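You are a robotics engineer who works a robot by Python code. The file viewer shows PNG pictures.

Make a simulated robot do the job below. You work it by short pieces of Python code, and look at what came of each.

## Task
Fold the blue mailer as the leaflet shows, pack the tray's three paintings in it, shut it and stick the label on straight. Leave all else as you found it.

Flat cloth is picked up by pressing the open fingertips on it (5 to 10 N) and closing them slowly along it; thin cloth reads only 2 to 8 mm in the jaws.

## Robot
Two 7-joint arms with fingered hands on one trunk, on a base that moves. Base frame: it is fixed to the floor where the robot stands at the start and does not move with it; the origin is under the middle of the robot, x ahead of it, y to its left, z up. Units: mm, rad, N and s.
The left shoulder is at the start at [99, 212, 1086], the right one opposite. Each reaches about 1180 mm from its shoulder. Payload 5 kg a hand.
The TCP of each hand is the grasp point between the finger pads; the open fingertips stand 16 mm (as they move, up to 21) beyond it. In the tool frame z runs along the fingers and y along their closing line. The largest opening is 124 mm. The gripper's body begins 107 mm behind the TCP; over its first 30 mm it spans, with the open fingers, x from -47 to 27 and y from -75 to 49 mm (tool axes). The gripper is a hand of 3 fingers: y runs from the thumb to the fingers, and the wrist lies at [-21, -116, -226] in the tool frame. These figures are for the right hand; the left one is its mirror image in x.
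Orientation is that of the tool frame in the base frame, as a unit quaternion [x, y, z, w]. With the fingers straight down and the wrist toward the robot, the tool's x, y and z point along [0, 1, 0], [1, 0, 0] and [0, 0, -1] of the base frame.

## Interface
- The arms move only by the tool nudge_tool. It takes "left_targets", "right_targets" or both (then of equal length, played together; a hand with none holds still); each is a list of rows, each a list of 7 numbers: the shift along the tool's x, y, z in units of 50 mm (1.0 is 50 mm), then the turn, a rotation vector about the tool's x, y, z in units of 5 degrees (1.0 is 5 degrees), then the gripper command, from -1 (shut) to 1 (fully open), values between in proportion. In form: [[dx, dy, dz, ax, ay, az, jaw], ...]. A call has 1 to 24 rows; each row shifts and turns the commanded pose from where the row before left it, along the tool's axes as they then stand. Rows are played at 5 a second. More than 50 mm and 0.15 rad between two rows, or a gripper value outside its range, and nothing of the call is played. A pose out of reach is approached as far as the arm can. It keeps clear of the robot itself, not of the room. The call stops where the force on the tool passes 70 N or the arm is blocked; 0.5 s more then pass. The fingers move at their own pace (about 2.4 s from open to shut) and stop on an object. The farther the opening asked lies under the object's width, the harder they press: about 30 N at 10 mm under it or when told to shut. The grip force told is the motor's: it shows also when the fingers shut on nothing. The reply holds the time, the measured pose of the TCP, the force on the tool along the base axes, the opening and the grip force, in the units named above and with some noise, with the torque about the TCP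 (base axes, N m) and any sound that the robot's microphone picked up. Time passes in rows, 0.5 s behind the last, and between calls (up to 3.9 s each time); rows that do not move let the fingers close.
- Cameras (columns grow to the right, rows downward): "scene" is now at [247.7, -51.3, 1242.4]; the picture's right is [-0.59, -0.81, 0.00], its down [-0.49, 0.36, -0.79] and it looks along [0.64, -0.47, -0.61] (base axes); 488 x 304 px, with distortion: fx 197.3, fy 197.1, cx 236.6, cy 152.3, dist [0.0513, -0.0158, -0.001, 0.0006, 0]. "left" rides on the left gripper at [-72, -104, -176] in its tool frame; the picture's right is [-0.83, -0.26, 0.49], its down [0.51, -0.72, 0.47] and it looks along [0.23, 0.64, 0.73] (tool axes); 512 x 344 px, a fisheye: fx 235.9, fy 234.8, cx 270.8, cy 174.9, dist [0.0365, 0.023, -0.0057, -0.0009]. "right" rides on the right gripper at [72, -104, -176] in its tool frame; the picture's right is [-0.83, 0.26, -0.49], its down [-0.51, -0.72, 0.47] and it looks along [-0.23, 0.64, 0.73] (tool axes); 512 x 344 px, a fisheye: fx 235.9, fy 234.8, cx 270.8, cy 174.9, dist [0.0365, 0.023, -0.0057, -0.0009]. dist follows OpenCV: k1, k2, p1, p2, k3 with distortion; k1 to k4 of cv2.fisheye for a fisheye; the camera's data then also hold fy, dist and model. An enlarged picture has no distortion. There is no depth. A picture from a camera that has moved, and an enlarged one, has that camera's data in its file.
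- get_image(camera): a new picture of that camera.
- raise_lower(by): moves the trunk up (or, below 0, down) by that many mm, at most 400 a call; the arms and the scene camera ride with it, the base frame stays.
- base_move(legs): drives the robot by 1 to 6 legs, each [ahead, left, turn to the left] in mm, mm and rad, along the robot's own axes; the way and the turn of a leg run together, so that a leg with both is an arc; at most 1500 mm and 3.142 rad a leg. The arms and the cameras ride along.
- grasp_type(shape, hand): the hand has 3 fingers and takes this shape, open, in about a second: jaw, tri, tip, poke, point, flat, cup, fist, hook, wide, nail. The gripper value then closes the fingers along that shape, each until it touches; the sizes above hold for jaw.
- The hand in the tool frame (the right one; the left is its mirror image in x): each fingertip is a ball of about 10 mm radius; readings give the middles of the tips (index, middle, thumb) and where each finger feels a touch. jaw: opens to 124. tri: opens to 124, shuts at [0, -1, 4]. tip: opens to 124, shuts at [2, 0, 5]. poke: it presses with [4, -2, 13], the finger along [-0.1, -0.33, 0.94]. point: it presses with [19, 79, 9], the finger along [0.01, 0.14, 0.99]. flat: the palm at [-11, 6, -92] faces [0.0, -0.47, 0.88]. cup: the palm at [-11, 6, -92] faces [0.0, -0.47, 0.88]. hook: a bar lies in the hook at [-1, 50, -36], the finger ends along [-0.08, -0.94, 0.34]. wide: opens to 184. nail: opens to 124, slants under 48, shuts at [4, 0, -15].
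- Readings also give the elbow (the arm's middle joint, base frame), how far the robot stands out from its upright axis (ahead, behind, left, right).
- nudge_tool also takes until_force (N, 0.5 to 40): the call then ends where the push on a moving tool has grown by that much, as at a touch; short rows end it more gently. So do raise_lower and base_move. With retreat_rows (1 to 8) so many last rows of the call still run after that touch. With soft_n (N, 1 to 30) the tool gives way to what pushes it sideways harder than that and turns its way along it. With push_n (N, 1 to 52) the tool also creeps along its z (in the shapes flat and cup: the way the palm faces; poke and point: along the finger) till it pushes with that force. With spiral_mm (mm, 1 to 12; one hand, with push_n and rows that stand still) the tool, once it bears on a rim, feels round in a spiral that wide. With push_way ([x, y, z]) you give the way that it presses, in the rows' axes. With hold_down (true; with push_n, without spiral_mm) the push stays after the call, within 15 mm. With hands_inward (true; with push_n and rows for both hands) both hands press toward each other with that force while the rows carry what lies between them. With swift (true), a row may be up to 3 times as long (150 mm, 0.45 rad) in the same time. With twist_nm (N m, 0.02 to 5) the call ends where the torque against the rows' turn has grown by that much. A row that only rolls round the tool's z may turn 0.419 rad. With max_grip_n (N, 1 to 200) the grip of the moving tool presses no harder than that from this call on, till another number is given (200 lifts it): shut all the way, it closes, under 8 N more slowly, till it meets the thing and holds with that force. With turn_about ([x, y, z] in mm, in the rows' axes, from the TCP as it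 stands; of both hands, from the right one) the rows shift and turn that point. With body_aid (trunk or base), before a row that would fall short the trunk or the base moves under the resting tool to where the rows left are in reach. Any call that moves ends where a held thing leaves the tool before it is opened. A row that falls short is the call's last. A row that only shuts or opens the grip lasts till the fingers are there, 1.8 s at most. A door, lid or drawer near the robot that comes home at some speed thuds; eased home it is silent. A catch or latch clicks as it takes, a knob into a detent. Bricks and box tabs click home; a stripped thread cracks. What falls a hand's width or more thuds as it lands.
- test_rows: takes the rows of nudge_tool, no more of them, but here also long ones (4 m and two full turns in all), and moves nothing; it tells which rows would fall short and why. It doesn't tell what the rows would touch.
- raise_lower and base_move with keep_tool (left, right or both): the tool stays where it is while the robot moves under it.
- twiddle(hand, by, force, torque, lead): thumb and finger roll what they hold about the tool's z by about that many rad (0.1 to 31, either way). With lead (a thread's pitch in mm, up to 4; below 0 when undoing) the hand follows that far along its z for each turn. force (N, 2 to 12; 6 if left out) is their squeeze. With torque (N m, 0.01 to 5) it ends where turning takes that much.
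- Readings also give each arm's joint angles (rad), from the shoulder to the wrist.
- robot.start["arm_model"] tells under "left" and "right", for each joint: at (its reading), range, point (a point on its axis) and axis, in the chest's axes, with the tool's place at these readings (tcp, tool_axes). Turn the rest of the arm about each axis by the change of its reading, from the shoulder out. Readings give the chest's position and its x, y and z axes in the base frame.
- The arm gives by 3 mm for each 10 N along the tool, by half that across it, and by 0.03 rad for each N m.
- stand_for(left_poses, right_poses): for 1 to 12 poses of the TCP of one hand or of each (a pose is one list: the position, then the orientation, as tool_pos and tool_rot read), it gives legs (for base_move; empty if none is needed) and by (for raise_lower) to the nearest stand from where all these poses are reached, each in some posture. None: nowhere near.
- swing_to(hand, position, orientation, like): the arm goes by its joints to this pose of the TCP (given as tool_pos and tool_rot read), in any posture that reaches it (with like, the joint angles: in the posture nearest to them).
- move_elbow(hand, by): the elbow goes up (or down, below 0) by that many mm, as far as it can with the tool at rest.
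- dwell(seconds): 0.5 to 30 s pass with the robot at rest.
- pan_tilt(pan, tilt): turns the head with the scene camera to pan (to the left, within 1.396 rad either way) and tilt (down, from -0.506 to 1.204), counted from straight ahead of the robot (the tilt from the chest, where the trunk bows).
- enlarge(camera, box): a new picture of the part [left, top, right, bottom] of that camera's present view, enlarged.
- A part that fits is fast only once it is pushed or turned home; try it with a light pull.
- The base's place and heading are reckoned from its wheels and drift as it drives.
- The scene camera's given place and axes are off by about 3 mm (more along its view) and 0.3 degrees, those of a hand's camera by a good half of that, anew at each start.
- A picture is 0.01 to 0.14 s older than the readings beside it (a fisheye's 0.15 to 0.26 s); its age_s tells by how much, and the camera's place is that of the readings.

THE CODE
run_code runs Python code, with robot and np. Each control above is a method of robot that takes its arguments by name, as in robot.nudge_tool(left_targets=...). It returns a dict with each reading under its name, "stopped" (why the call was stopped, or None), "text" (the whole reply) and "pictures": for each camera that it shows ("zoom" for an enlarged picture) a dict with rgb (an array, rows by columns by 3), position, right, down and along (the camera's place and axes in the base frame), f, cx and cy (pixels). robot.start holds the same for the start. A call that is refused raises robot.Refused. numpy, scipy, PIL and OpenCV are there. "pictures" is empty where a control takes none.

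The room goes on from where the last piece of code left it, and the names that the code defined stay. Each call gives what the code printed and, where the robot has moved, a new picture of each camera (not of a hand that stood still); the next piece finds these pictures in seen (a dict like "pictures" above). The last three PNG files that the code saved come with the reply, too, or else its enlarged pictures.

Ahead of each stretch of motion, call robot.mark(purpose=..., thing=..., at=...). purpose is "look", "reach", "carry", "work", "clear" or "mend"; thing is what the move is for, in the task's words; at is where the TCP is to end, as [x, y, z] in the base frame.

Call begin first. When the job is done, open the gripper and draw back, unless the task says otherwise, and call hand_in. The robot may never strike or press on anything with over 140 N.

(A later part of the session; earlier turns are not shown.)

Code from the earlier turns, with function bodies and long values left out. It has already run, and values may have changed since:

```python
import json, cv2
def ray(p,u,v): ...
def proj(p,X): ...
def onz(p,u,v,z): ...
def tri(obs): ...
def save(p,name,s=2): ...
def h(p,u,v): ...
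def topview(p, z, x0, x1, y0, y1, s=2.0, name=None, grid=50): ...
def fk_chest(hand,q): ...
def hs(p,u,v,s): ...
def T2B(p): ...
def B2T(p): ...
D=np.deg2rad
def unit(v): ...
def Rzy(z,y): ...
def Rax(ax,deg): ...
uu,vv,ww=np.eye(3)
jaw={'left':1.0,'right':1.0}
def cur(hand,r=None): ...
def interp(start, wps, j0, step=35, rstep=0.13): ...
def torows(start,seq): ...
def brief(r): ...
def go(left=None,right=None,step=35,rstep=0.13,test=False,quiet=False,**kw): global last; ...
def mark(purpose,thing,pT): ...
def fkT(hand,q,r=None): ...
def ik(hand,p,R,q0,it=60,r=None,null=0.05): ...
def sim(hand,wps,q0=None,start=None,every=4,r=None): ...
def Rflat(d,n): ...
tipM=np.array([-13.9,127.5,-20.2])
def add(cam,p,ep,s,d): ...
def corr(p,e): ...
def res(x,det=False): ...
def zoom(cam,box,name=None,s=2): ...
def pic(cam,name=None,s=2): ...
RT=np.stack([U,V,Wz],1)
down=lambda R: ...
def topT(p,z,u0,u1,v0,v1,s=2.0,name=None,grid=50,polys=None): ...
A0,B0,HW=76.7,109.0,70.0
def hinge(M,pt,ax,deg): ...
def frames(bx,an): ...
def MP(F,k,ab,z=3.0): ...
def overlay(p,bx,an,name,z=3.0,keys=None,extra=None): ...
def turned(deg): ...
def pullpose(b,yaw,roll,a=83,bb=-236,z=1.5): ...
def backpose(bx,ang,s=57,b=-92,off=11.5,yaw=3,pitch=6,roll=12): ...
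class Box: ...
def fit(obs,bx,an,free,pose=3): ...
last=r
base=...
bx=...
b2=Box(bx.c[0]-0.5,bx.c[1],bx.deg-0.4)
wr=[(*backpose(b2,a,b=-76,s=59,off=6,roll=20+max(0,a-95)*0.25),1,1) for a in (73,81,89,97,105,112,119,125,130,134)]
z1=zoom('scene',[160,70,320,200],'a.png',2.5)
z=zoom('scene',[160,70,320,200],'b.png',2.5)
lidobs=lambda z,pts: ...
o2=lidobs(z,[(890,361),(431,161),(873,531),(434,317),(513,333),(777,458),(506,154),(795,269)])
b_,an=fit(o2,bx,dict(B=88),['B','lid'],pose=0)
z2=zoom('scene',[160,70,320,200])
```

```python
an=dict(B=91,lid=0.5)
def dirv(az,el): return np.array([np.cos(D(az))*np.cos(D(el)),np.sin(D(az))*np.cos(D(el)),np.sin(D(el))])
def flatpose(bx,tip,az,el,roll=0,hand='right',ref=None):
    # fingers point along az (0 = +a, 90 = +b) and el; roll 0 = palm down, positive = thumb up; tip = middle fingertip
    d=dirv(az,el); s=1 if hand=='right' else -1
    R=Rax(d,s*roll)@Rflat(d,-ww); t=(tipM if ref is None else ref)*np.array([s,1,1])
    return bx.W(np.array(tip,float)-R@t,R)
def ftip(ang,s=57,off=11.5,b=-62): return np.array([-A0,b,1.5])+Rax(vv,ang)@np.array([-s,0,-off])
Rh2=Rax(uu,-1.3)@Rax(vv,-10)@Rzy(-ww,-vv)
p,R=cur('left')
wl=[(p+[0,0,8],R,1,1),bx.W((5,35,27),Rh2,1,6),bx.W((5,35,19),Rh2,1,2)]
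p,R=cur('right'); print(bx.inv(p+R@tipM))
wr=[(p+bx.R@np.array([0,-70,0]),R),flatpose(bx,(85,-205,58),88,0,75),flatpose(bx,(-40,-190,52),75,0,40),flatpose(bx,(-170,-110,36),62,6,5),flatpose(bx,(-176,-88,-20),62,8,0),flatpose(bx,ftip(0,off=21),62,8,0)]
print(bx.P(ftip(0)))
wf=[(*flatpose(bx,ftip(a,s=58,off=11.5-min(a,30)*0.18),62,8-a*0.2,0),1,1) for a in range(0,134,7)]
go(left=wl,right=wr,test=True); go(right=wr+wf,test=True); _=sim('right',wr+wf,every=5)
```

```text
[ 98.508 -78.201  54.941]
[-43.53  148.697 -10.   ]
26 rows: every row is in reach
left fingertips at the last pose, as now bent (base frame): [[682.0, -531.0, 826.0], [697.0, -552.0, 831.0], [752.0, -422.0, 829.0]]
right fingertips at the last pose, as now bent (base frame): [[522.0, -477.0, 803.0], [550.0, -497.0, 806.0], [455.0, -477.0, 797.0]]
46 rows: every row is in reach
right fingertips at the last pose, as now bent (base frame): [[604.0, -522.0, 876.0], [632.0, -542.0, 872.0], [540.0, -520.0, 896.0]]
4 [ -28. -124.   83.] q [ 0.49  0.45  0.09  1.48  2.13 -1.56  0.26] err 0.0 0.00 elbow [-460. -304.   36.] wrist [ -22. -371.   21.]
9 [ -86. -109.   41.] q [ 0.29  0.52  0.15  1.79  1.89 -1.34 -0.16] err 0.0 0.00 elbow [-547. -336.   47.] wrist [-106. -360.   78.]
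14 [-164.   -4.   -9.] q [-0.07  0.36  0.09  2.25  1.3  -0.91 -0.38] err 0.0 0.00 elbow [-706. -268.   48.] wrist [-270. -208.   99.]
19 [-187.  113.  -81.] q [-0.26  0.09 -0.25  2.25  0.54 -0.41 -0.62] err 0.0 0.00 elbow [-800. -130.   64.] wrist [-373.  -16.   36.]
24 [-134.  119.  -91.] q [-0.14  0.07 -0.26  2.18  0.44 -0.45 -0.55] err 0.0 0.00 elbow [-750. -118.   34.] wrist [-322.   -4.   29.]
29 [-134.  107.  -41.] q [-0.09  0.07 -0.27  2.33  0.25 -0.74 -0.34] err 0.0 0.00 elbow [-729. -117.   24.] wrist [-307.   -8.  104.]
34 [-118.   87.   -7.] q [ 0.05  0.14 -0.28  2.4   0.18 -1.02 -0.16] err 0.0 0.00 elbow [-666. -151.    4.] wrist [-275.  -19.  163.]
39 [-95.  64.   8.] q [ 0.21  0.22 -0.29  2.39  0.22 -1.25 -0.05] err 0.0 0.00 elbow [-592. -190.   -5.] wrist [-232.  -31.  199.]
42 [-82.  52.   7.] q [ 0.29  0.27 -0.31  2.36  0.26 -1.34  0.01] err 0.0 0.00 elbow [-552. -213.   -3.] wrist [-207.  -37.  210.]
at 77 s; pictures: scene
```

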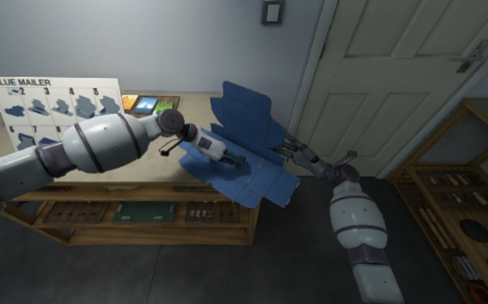

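```python
AZ=70
wr=[(p+bx.R@np.array([0,-70,0]),R),flatpose(bx,(85,-205,58),88,0,75),flatpose(bx,(-40,-190,52),78,0,40),flatpose(bx,(-170,-110,36),AZ,6,5),flatpose(bx,(-176,-88,-20),AZ,8,0),flatpose(bx,ftip(0,off=21),AZ,8,0)]
mark('reach','blue mailer',wr[-1][0])
r=go(left=wl,right=wr,rstep=0.145,step=40)
def press(hand,n,rows=4):
    global last
    p,R=cur(hand)
    r=robot.nudge_tool(**{hand+'_targets':[[0,0,0,0,0,0,jaw[hand]]]*rows},push_n=n,push_way=down(R),hold_down=True); last=r; brief(r); return r
mark('work','blue mailer',cur('left')[0])
r=press('left',14,5); print(r['left_fingertips'])
z=zoom('scene',[160,70,320,200],'a.png',2.5)
```

```text
t=82.6 stopped=None
 l p=[127.1 148.9  15.7] z=[ 0.13 -0.11 -0.99] y=[-0.56 -0.83  0.02] F=[-0.8  0.4  8.3] w=114.6 g=0.0 q=[ 1.61  0.57 -1.47  1.4   1.95 -1.18 -1.58]
 r p=[-126.6  107.8 -110.8] z=[ 0.48  0.35 -0.81] y=[0.66 0.47 0.59] F=[ 0.5  0.3 -0.5] w=0.1 g=0.2 q=[-0.06  0.23 -0.28  2.11  0.74 -0.41 -0.7 ]
  | left_touch: [[-10.4, 64.8, 13.3], -, [-6.0, -77.5, 10.9]]
  | left joints allow a turn about the tool's z of: [1.92, -4.014]
  | right joints allow a turn about the tool's z of: [0.175, -5.061]
t=84.3 stopped=None
 l p=[127.1 149.4  16.6] z=[ 0.14 -0.1  -0.99] y=[-0.56 -0.83  0.01] F=[-0.   1.1 13. ] w=112.3 g=0.0 q=[ 1.61  0.57 -1.47  1.4   1.94 -1.17 -1.57]
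 r p=[-126.7  108.  -111. ] z=[ 0.48  0.35 -0.81] y=[0.66 0.47 0.59] F=[ 0.5  0.4 -0.4] w=0.1 g=0.1 q=[-0.06  0.23 -0.28  2.11  0.74 -0.41 -0.7 ]
  | left_mean force: [-0.72, 1.03, 12.71]
  | left_still pressing with: 14
  | left_touch: [[-9.9, 72.2, 11.9], [10.2, 74.6, 15.6], [-4.6, -78.2, 11.2]]
  | right_mean force: [0.14, 0.14, -0.09]
  | left joints allow a turn about the tool's z of: [1.92, -4.014]
[[-9.2, 72.2, 3.5], [15.8, 70.8, 5.5], [-0.5, -69.4, 2.5]]
at 85 s; pictures: scene, right, left, a.png
```

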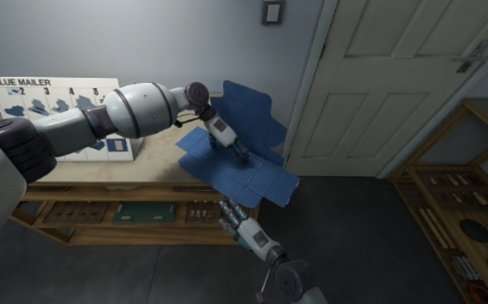

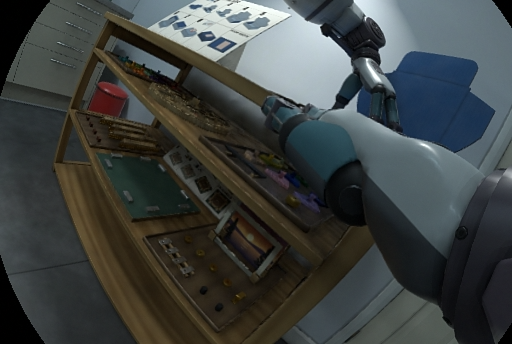

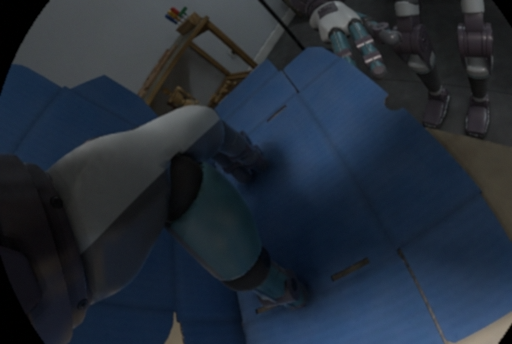

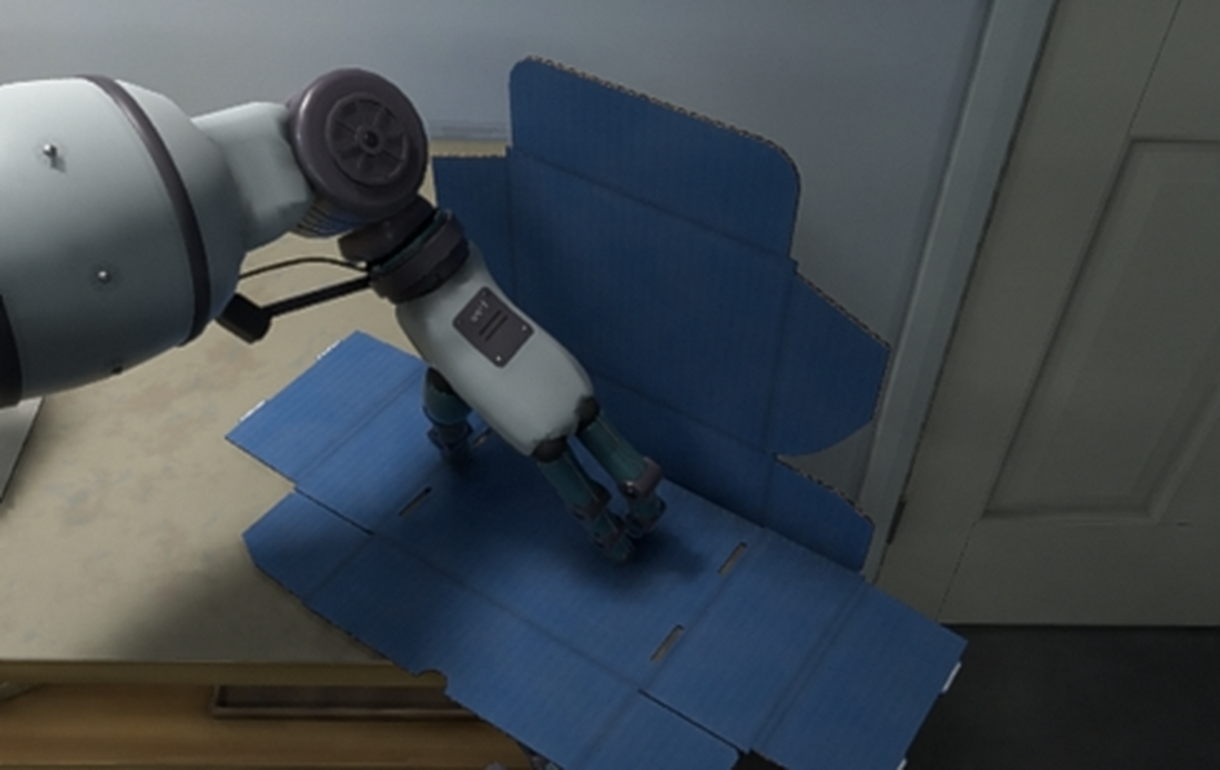

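```python
def cmdpose(hand):
    p,R=cur(hand); Fv=RT.T@np.array(last[hand+'_ft_force'])
    if np.linalg.norm(Fv)>2.0:
        f=R.T@Fv; p=p-R@(f*np.array([0.15,0.15,0.3]))
    return p,R
def go(left=None,right=None,step=35,rstep=0.13,test=False,quiet=False,**kw):
    global last
    seqs={}; st={}
    for hd,w in (('left',left),('right',right)):
        if w is not None:
            st[hd]=cmdpose(hd); seqs[hd]=interp(st[hd],w,jaw[hd],step,rstep)
    n=max(len(s) for s in seqs.values())
    for hd in seqs: seqs[hd]+= [seqs[hd][-1]]*(n-len(seqs[hd]))
    rows={hd:torows(st[hd],seqs[hd]) for hd in seqs}
    if test:
        if n>24:
            k=int(np.ceil(n/24)); idx=sorted(set(list(range(k-1,n,k))+[n-1]))[-24:]
            rows={hd:torows(st[hd],[seqs[hd][i] for i in idx]) for hd in seqs}
        print(n,'rows:',robot.test_rows(**{hd+'_targets':rows[hd] for hd in rows})['text'].split('\nleft fingertips')[0].split('\nright fingertips')[0]); return
    for i in range(0,n,24):
        r=robot.nudge_tool(**{hd+'_targets':rows[hd][i:i+24] for hd in rows},**kw); last=r
        for hd in rows: jaw[hd]=rows[hd][min(i+23,n-1)][6]
        if r['stopped']: break
    if not quiet: brief(r)
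    return r
def tips(hand,b=None):
    p,R=cur(hand); X=[p+R@np.array(t) for t in last[hand+'_fingertips']]
    return np.round([b.inv(x) for x in X] if b else X,1)
fpose=lambda a,off=None:flatpose(bx,ftip(a,s=58,off=11.5-min(a,30)*0.18 if off is None else off),AZ,8-a*0.2,0)
wf=[(*fpose(a),1,1) for a in list(range(0,127,7))+[129]]
mark('work','blue mailer',wf[-1][0])
r=go(right=wf); print(tips('right',bx),tips('left',bx))
z=zoom('scene',[160,70,320,200],'a.png',2.5)
zl_=zoom('left',[250,30,480,330],'b.png',2)
```

```text
t=89.9 stopped=None
 l p=[127.2 149.   16.4] z=[ 0.14 -0.11 -0.98] y=[-0.56 -0.83  0.01] F=[-0.2 -2.6 12.9] w=110.4 g=0.0 q=[ 1.61  0.57 -1.47  1.4   1.94 -1.17 -1.57]
 r p=[-78.7  39.6  10.7] z=[ 0.15  0.1  -0.98] y=[0.79 0.58 0.19] F=[-2.1  0.9  0.1] w=0.1 g=0.0 q=[ 0.29  0.26 -0.21  2.34  0.44 -1.34 -0.21]
  | left_still pressing with: 14
  | left_touch: [[-9.6, 72.1, 12.5], [8.6, 75.1, 15.4], [-4.7, -79.1, 11.3]]
  | right_touch: [-, [-21.8, 133.5, -19.9], -]
  | right joints allow a turn about the tool's z of: [0.524, -4.712]
[[ -80.2  -61.9   62.2]
 [ -45.9  -58.9   61.3]
 [-130.8 -101.5   80. ]] [[ -0.9 -37.8  12.2]
 [ 23.1 -37.8  15.9]
 [  7.5 104.4  13.9]]
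at 91 s; pictures: scene, right, left, a.png, b.png
```

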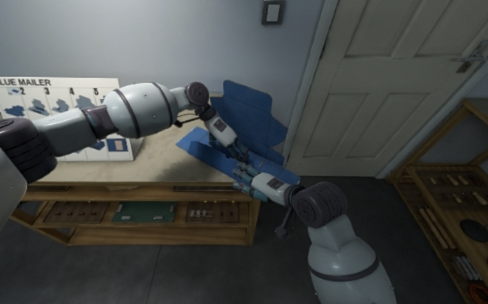

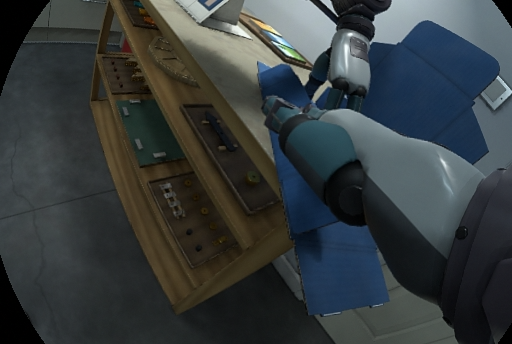

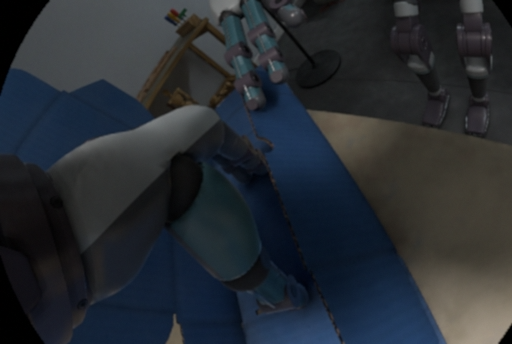

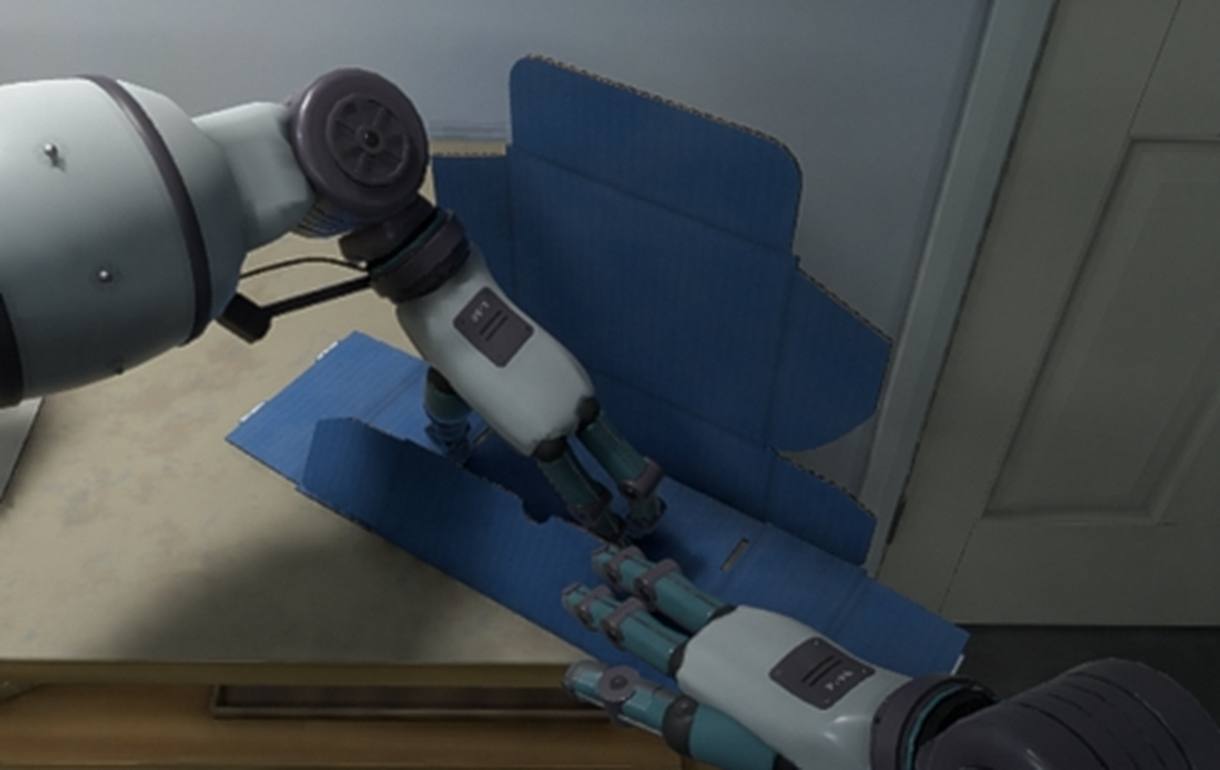

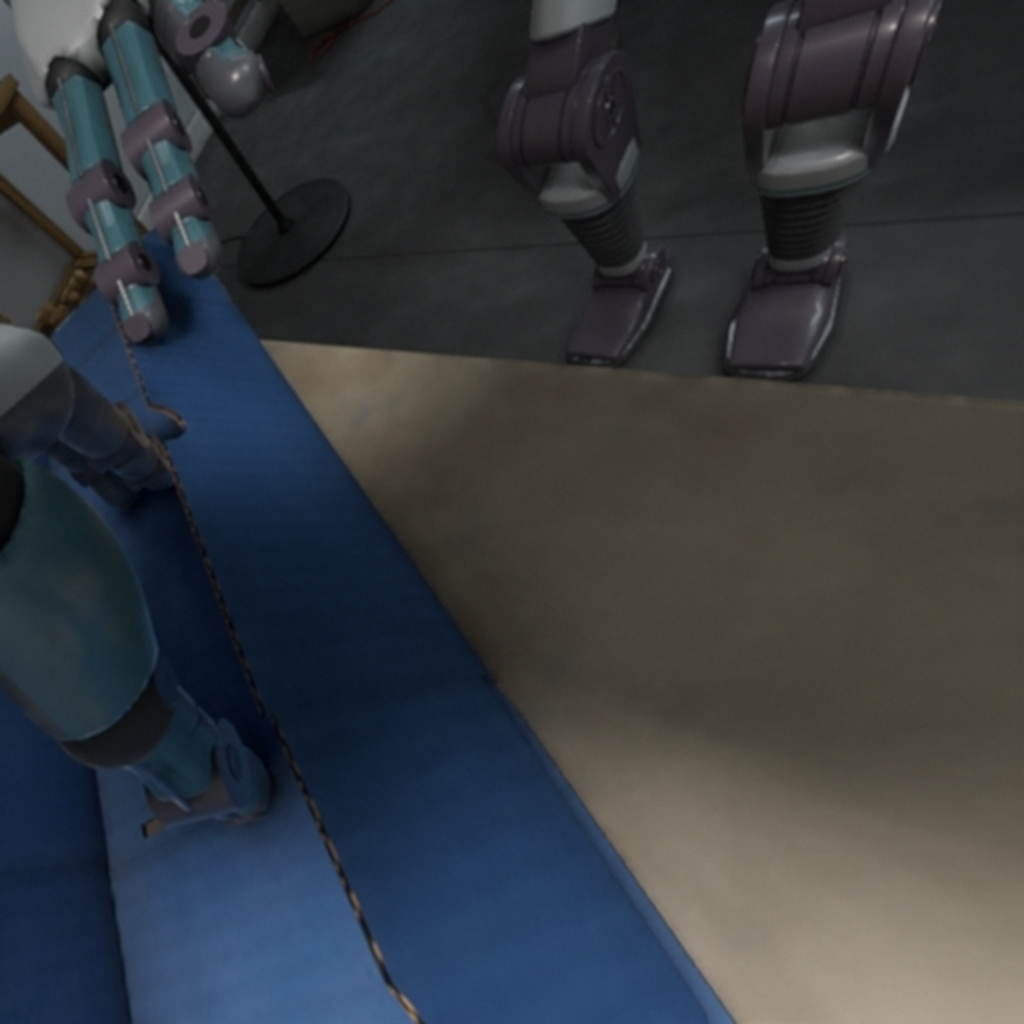

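```python
bx,an=fit([(z,(735,555),'base',(40.6,-101.8)),(z,(970,633),'Ri',(71,-255)),(z,(226,439),'Li',(-71,255)),(z,(357,332),'Li',(71,255)),(z,(868,571),'R',(77,-179)),(z,(316,422),'eFL',(-130,177),0),(z,(356,420),'eFL',(-142.5,152.5),0),(z,(407,440),'F',(-146.6,105.5),0),(z,(522,501),'F',(-146.6,11),0)]+lidobs(z,[(893,343),(433,157),(876,519),None,None,None,(507,148),(798,256)]),bx,dict(B=88,F=125),['B','F'])
overlay(z,bx,an,'a.png')
```

```text
box 104.4 124.6 -33.64 [] {'B': 89.6, 'F': 126.4} res [-0.  1.  3. -2. -2.  0. -1. -1. -2.  0.  3. -1. -5. -2.  0.  1.  3.  1.  0. -2. -0. -2.  1.  2.  2.  0. -1.  4.]
at 91 s; pictures: a.png
```

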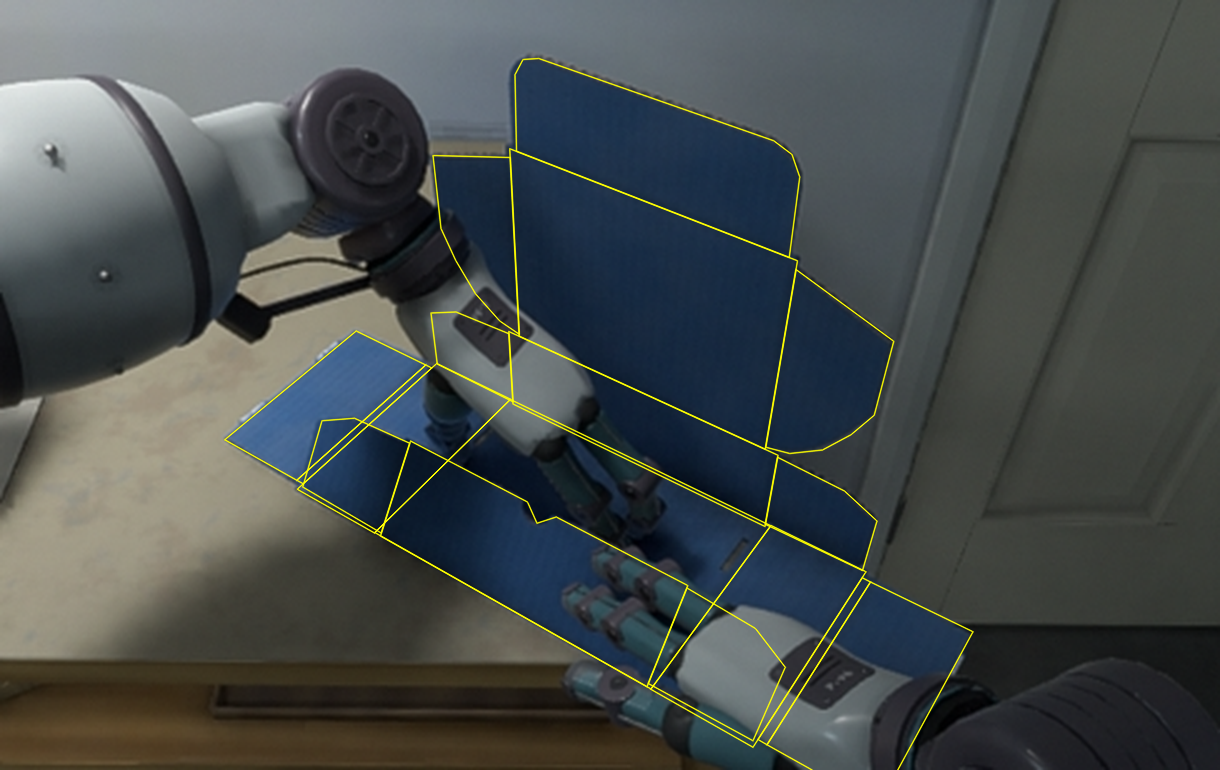

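```python
def eartip(t,s,phi,rad=56,off=10.5,z=26):
    # t=-1 front, +1 back; s=+1 left, -1 right
    e=np.array([-t*np.sin(D(phi)),s*np.cos(D(phi)),0]); n=np.array([t*np.cos(D(phi)),s*np.sin(D(phi)),0])
    return np.array([t*A0,s*105.5,z])+rad*e+off*n
w1=[(*flatpose(bx,ftip(a,s=58,off=o),AZ,-17,0),1,1) for a,o in ((118,9),(106,11),(94,13),(84,16))]
w1+=[flatpose(bx,eartip(-1,-1,0,off=20),68,-15,55)]
w2=[(*flatpose(bx,eartip(-1,-1,ph,off=9.5),68+ph*0.2,-15,55+ph*0.15),1,1) for ph in range(0,121,10)]
w2+=[(*flatpose(bx,eartip(-1,-1,ph,off=12),92,-15,73),1,1) for ph in (105,90,75)]
w3=[flatpose(bx,(30,-190,32),100,-15,73),flatpose(bx,(80,-200,30),104,-15,73),flatpose(bx,(99,-190,28),104,-15,73),flatpose(bx,eartip(1,-1,0,off=19),104,-15,73)]
w4=[(*flatpose(bx,eartip(1,-1,ph,off=9.5),104-ph*0.2,-15,73),1,1) for ph in range(0,121,10)]
w4+=[(*flatpose(bx,eartip(1,-1,ph,off=12),80,-15,73),1,1) for ph in (105,90,75)]
go(right=w1+w2+w3+w4,test=True)
mark('work','blue mailer',w2[-1][0])
r=go(right=w1+w2,rstep=0.145)
z=zoom('scene',[160,70,320,200],'a.png',2.5)
```

```text
51 rows: every row is in reach
t=100.1 stopped=None
 l p=[127.6 149.7  17.4] z=[ 0.13 -0.12 -0.99] y=[-0.56 -0.83  0.02] F=[ 0.5 -3.2 15. ] w=111.1 g=0.1 q=[ 1.61  0.57 -1.46  1.39  1.96 -1.18 -1.58]
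 r p=[-109.   -16.4   41.7] z=[-0.51  0.78 -0.37] y=[ 0.86  0.51 -0.1 ] F=[-0.2  0.1  0.3] w=0.1 g=0.0 q=[ 0.35  0.38  0.07  1.93  1.57 -1.5   0.2 ]
  | left_still pressing with: 14
  | left_touch: [[-13.5, 70.2, 13.5], -, [-7.1, -78.1, 11.3]]
  | right joints allow a turn about the tool's z of: [3.491, -2.967]
at 101 s; pictures: scene, right, a.png
```

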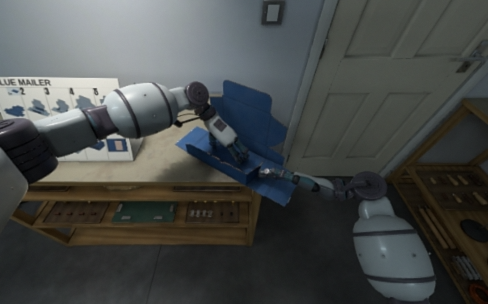

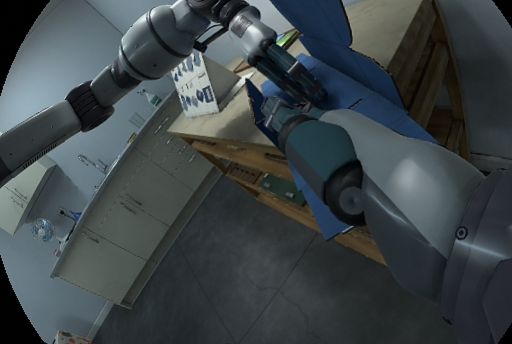

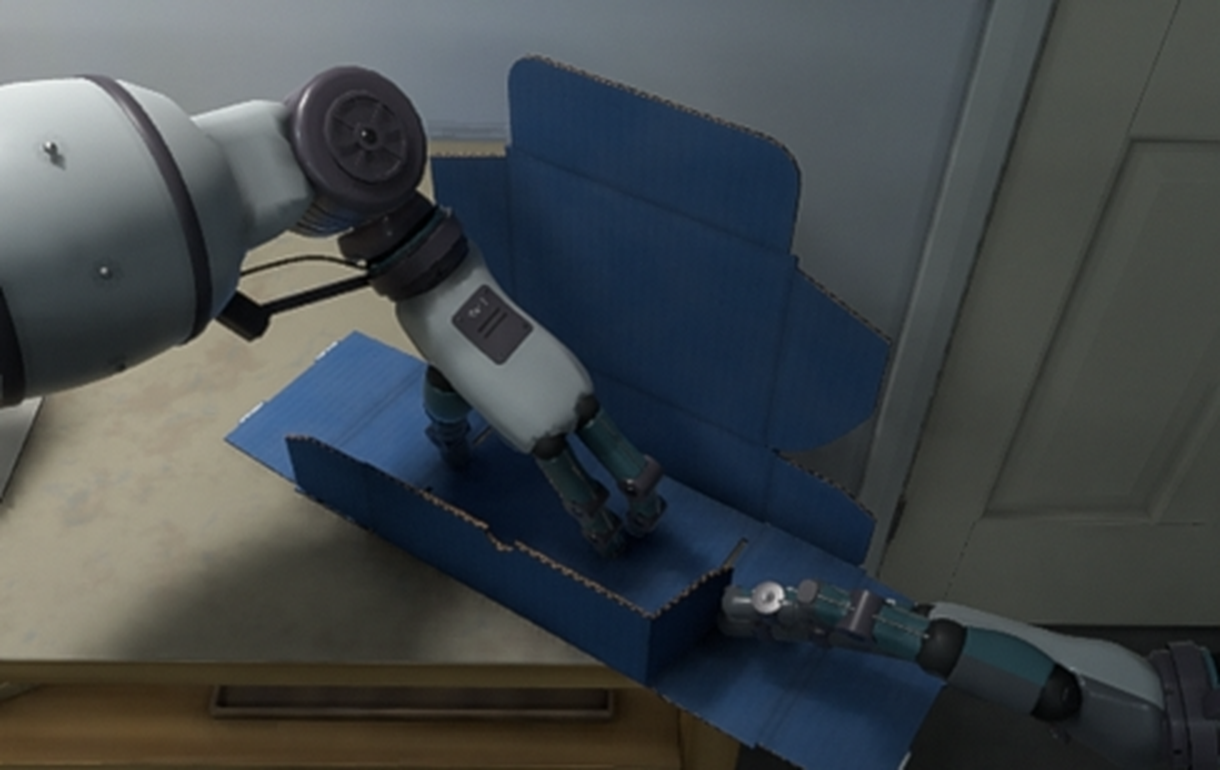

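```python
b_,an=fit([(z,(735,555),'base',(40.6,-101.8)),(z,(226,439),'Li',(-71,255)),(z,(357,332),'Li',(71,255)),(z,(755,747),'R',(-77,-179)),(z,(286,438),'eFL',(-130,177),0),(z,(363,462),'F',(-146.6,105.5),0),(z,(650,617),'F',(-146.6,-105.5),0),(z,(732,568),'eFR',(-130,-177),0)],bx,dict(B=89.6,F=88,eFR=85),['F','eFR'])
mark('work','blue mailer',w4[-1][0])
r=go(right=w3+w4,rstep=0.145)
z=zoom('scene',[160,70,320,200],'a.png',2.5)
```

```text
box 105.1 123.9 -33.67 [] {'F': 92.0, 'eFR': 79.6} res [ 0.  0. -1. -0. -1. -2. -2. -1. -0. -1.  2.  2.  1.  2.  0. -1.]
t=106.3 stopped=None
 l p=[126.3 151.8  16.7] z=[ 0.14 -0.1  -0.99] y=[-0.56 -0.83  0.01] F=[-2.1 -1.8 14.5] w=111.5 g=0.1 q=[ 1.61  0.57 -1.47  1.4   1.94 -1.17 -1.57]
 r p=[-73.9 -19.7  41.8] z=[-0.35  0.86 -0.37] y=[ 0.94  0.34 -0.09] F=[-0.1 -0.2  0. ] w=0.1 g=0.0 q=[ 0.32  0.42  0.06  1.96  1.53 -1.3   0.27]
  | left_still pressing with: 14
  | left_touch: [[-10.1, 70.7, 12.3], [10.6, 73.8, 16.5], [-6.9, -77.8, 12.0]]
  | right joints allow a turn about the tool's z of: [2.793, -3.142]
at 107 s; pictures: scene, right, a.png
```

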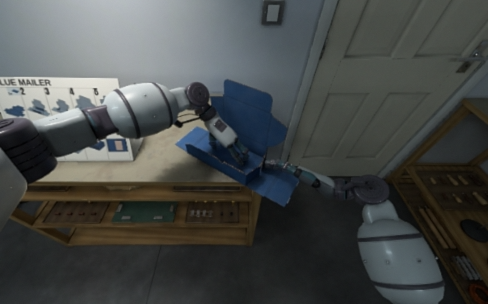

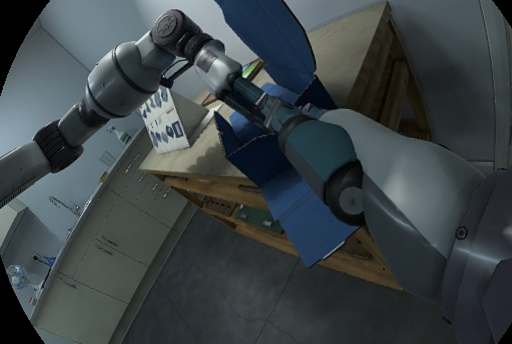

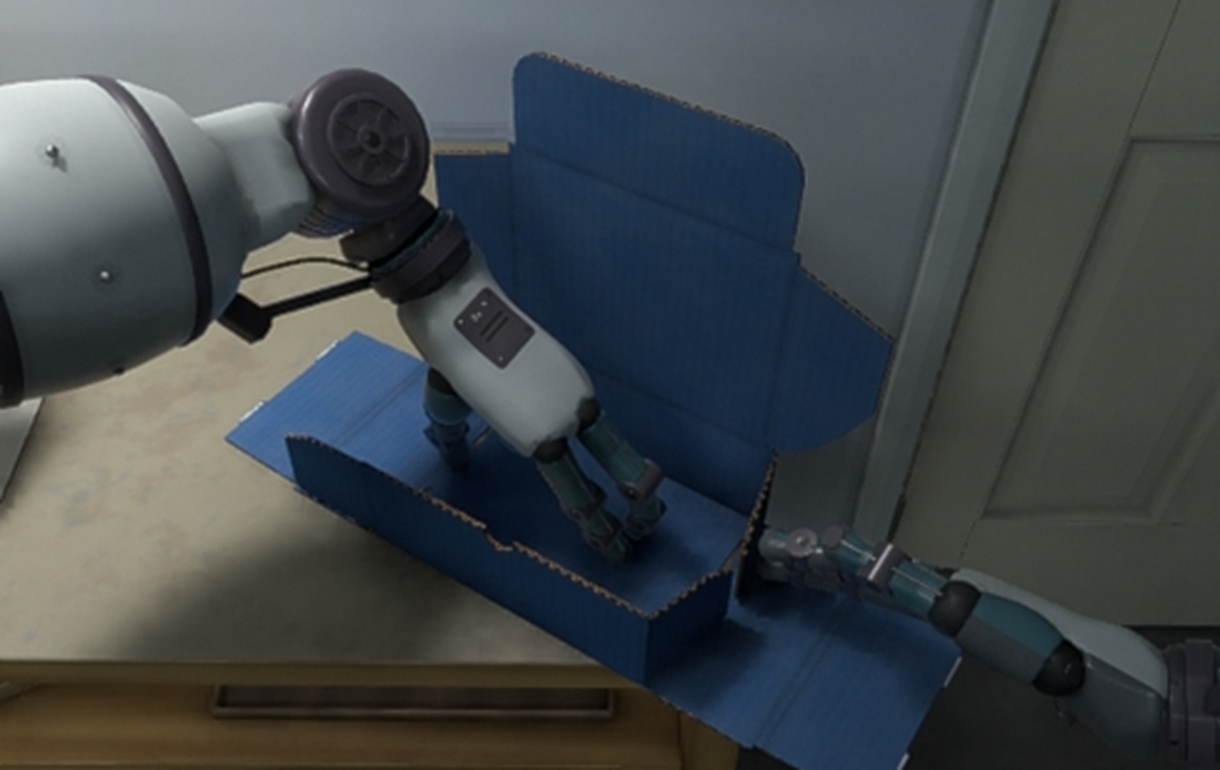

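```python
bx=Box(104.8,124.2,-33.67)
def flappt(al,psi,s,off=11.5):
    # side wall angle al, total roll psi; returns (outward, z) of a ball centre on the flap's outer face
    d=lambda t:np.array([np.cos(D(t)),np.sin(D(t))])
    return np.array([109,1.5])+70*d(al)+6*d(al+psi/2)+s*d(al+psi)+off*d(al+psi-90)
def sidepose(bx,s,fing,theta,w,a=-5):
    o=np.array([0,s,0.]); zt=-o*np.cos(D(theta))-ww*np.sin(D(theta)); yt=ww*np.cos(D(theta))-o*np.sin(D(theta))
    R=Rzy(zt,yt); f=np.array([a,s*fing[0],fing[1]])
    return bx.W(f-R@np.array([0,w/2+10,4.5]),R,w/62-1)
def thumbof(fing,theta,w): return np.array(fing)+(w+20)*np.array([np.sin(D(theta)),-np.cos(D(theta))])
W0=62
st1=[(flappt(al,min(al,30)*0.8,47,11.5-min(al,30)*0.15),al*0.17,W0) for al in (0,8,16,24,32,40,48,56,64,72,80,87)]
st2=[]
for psi in (35,48,61,74,87,100):
    f=flappt(90,psi,47,8); dy=122-f[0]; th_=np.degrees(np.arcsin(min(1,dy/(W0+20)))); st2.append((f,th_,W0))
for f,t,w in st1+st2: print(np.round(f),round(t),w,'thumb',np.round(thumbof(f,t,w)))
for psi in range(100,181,10): print(psi,np.round(flappt(90,psi,45,9.5)))
p,R=cur('right')
wr0=[(p+bx.R@np.array([10,-70,25]),R,1),sidepose(bx,-1,(305,75),20,100),sidepose(bx,-1,(290,-22),0,W0),sidepose(bx,-1,(234,-21),0,W0)]
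for pp,RR,j in interp(cur('right'),wr0,1)[::2]: print([np.round(bx.inv(pp+RR@np.array([0,sg*((j+1)*31+10),4]))) for sg in (1,-1)])
W1=[(*sidepose(bx,-1,*x),1) for x in st1+st2]
go(right=wr0,test=True); go(right=wr0+W1+[sidepose(bx,-1,(90,28),90,10)],test=True); _=sim('right',wr0+W1+[sidepose(bx,-1,(90,28),90,10)])
```

```text
[232. -10.] 0 62 thumb [232. -92.]
[232.  14.] 1 62 thumb [234. -68.]
[227.  38.] 3 62 thumb [231. -44.]
[218.  60.] 4 62 thumb [223. -22.]
[205.  78.] 5 62 thumb [213.  -4.]
[193.  90.] 7 62 thumb [203.   9.]
[180. 101.] 8 62 thumb [192.  20.]
[165. 110.] 10 62 thumb [179.  29.]
[150. 117.] 11 62 thumb [165.  36.]
[133. 122.] 12 62 thumb [151.  41.]
[116. 124.] 14 62 thumb [136.  44.]
[101. 124.] 15 62 thumb [122.  44.]
[ 87. 120.] 25 62 thumb [122.  46.]
[ 77. 114.] 33 62 thumb [122.  46.]
[ 69. 106.] 41 62 thumb [122.  44.]
[62. 97.] 47 62 thumb [122.  41.]
[58. 86.] 51 62 thumb [122.  35.]
[57. 75.] 53 62 thumb [122.  25.]
100 [58. 77.]
110 [59. 68.]
120 [60. 60.]
130 [63. 52.]
140 [67. 45.]
150 [72. 39.]
160 [79. 34.]
170 [86. 29.]
180 [93. 26.]
[array([ -26., -182.,   42.]), array([-111., -298.,   55.])]
[array([ -19., -229.,   59.]), array([-105., -344.,   72.])]
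[array([ -10., -239.,   67.]), array([ -95., -348.,   47.])]
[array([  -4., -250.,   74.]), array([ -82., -350.,   24.])]
[array([  -1., -263.,   79.]), array([ -66., -350.,    4.])]
[array([  -1., -277.,   81.]), array([ -47., -349.,  -14.])]
[array([  -3., -291.,   80.]), array([ -26., -348.,  -28.])]
[array([  -5., -305.,   75.]), array([  -5., -347.,  -38.])]
[array([  -5., -297.,   11.]), array([  -5., -308.,  -83.])]
[array([  -5., -262.,  -22.]), array([  -5., -262., -104.])]
20 rows: every row is in reach
45 rows: every row is in reach
3 [-100.  -95.   58.] q [ 0.18  0.47  0.23  2.    1.69 -1.24 -0.05] err 0.0 0.00 elbow [-592. -320.   42.] wrist [-157. -334.  127.]
7 [ -92. -118.   41.] q [ 0.13  0.31  0.35  1.96  1.82 -1.2  -0.71] err 0.0 0.00 elbow [-622. -254.   18.] wrist [-194. -349.   76.]
11 [ -84. -142.   24.] q [ 0.17  0.16  0.46  1.82  2.02 -1.35 -1.39] err 0.0 0.00 elbow [-611. -185.   -3.] wrist [-206. -364.    7.]
15 [ -63. -118.  -63.] q [ 0.33  0.04  0.45  1.33  2.29 -1.66 -1.88] err 0.0 0.00 elbow [-537. -129.  -17.] wrist [-170. -318. -179.]
19 [-31. -71. -27.] q [ 0.34 -0.01  0.41  1.44  2.23 -1.54 -1.83] err 0.0 0.00 elbow [-532. -103.  -18.] wrist [-140. -273. -137.]
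23 [-12. -42.  50.] q [ 0.32 -0.01  0.34  1.69  2.13 -1.34 -1.67] err 0.0 0.00 elbow [-543. -104.  -18.] wrist [-126. -251.  -38.]
27 [19.  5. 82.] q [ 0.34  0.03  0.22  1.79  2.02 -1.16 -1.58] err 0.0 0.00 elbow [-530. -117.  -18.] wrist [ -99. -211.   17.]
31 [41. 37. 85.] q [ 0.37  0.16  0.07  1.88  1.79 -0.97 -1.36] err 0.0 0.00 elbow [-516. -172.  -11.] wrist [ -82. -186.   77.]
35 [49. 50. 64.] q [ 0.48  0.38 -0.15  1.99  1.28 -0.93 -0.8 ] err 0.0 0.00 elbow [-465. -268.   19.] wrist [ -62. -155.  166.]
39 [45. 44. 41.] q [ 0.67  0.47 -0.34  2.01  0.96 -1.21 -0.42] err 0.0 0.00 elbow [-389. -303.   54.] wrist [ -31. -109.  229.]
41 [42. 40. 32.] q [ 0.83  0.51 -0.5   1.97  0.89 -1.4  -0.25] err 0.0 0.00 elbow [-330. -315.   87.] wrist [ -4. -69. 258.]
at 109 s; pictures: scene
```

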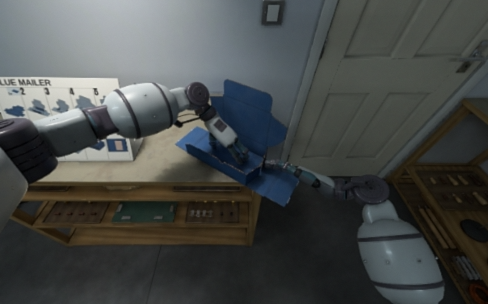

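```python
mark('reach','blue mailer',wr0[-1][0])
last=robot.grasp_type(shape='jaw',hand='right'); jaw['right']=1
p,R=cur('left')
wl=[(p+[0,0,8],None,1,1),bx.W((3,82,26),Rh2,1,4),bx.W((3,82,18),Rh2,1,2)]
r=go(left=wl,right=wr0,rstep=0.145)
mark('work','blue mailer',cur('left')[0])
r=press('left',15,4)
print(tips('right',bx),tips('left',bx),last['right_fingertips'])
z=zoom('scene',[160,70,340,230],'a.png',2.5)
```

```text
t=116.0 stopped=None
 l p=[153.4 192.8  18. ] z=[ 0.13 -0.11 -0.99] y=[-0.55 -0.83  0.01] F=[0.9 1.1 4. ] w=113.9 g=0.1 q=[ 1.61  0.59 -1.45  1.32  1.97 -1.23 -1.66]
 r p=[-31.8 -69.9 -60.5] z=[0.56 0.83 0.  ] y=[ 0. -0.  1.] F=[ 1.  -0.9 -0.4] w=60.0 g=0.0 q=[ 0.32  0.1   0.24  1.33  2.41 -1.5  -2.  ]
  | left_touch: [-, -, [-6.2, -75.9, 11.5]]
  | left joints allow a turn about the tool's z of: [1.745, -1.047]
  | right joints allow a turn about the tool's z of: [5.236, -1.396]
t=117.3 stopped=None
 l p=[153.1 191.7  15.8] z=[ 0.14 -0.1  -0.98] y=[-0.56 -0.83  0.01] F=[-1.6  2.2 16.3] w=113.4 g=0.1 q=[ 1.61  0.59 -1.45  1.32  1.97 -1.22 -1.66]
 r p=[-33.5 -70.1 -59.8] z=[0.56 0.83 0.  ] y=[ 0. -0.  1.] F=[ 0.6  0.6 -0.2] w=59.9 g=0.1 q=[ 0.32  0.1   0.24  1.33  2.41 -1.5  -2.  ]
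  | left_mean force: [-0.55, 1.0, 11.49]
  | left_still pressing with: 15
  | left_touch: [[-10.2, 70.7, 11.7], [9.4, 74.8, 15.5], [-4.7, -77.8, 11.0]]
  | right_mean force: [-0.29, 0.33, -0.26]
  | left joints allow a turn about the tool's z of: [1.745, -1.047]
[[ -15.5 -233.   -20.1]
 [   8.2 -233.8  -18.4]
 [  -7.8 -234.2 -100. ]] [[ -4.6  11.6  10.8]
 [ 18.1  11.5  14.4]
 [  2.6 151.8  13.6]] [[8.4, 39.7, 5.3], [-15.3, 41.5, 4.8], [0.3, -40.2, 4.1]]
at 118 s; pictures: scene, right, left, a.png
```

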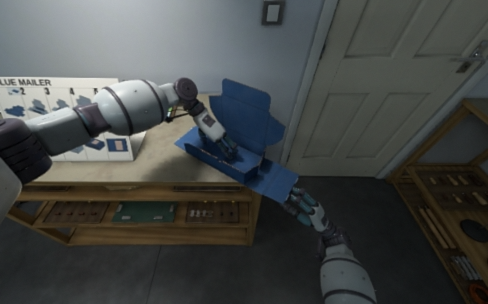

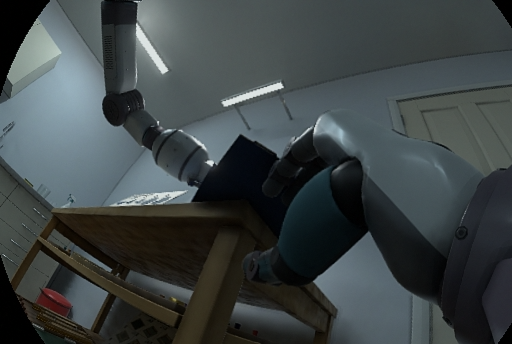

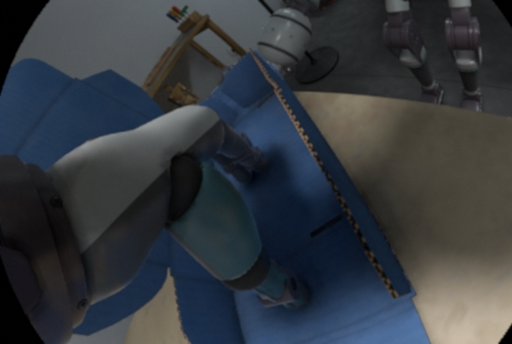

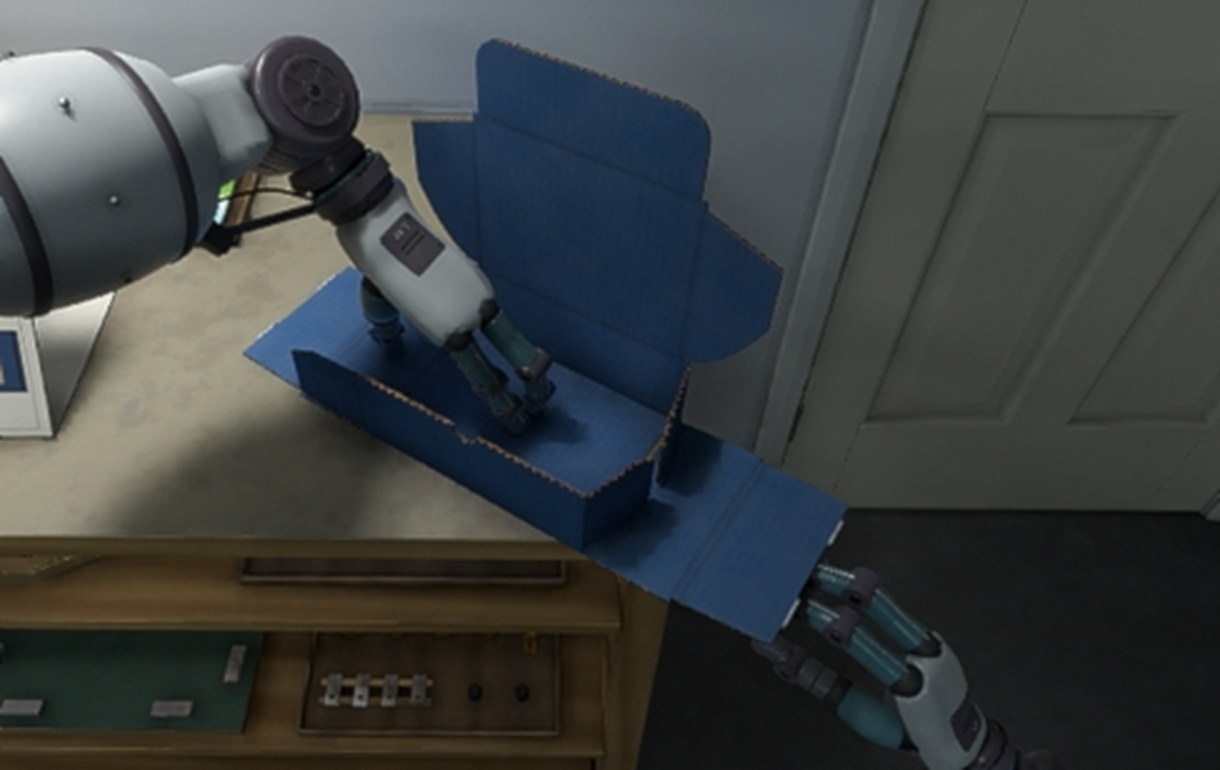

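```python
W1=[(*sidepose(bx,-1,*x),1) for x in st1]
mark('work','blue mailer',W1[-1][0])
r=go(right=W1); print(tips('right',bx),last['right_fingertips'])
z=zoom('scene',[180,100,300,200],'a.png',2.5)
zl_=zoom('left',[190,20,330,160],'b.png',2)
zr_=zoom('right',[170,100,370,330],'c.png',2)
```

```text
t=122.1 stopped=None
 l p=[153.  192.3  16.5] z=[ 0.13 -0.11 -0.98] y=[-0.55 -0.83  0.02] F=[-0.5  0.1 15. ] w=111.1 g=0.0 q=[ 1.61  0.59 -1.44  1.31  1.98 -1.23 -1.66]
 r p=[37.  31.5 83.5] z=[ 0.53  0.81 -0.26] y=[0.14 0.21 0.97] F=[-0.2 -1.   0.1] w=61.9 g=0.1 q=[ 0.35  0.22  0.    1.79  2.16 -0.93 -1.66]
  | left_still pressing with: 15
  | left_touch: [[-13.3, 71.3, 13.1], -, [-5.5, -78.6, 10.7]]
  | right_touch: [-, [-13.2, 38.8, 16.3], -]
  | right joints allow a turn about the tool's z of: [1.745, -2.269]
[[ -14.4  -98.9  121.3]
 [  10.2  -99.3  122.4]
 [  -6.1 -121.5   41.6]] [[9.3, 40.6, 5.6], [-15.3, 41.5, 4.8], [1.1, -42.2, 4.2]]
at 125 s; pictures: scene, right, a.png, b.png, c.png
```

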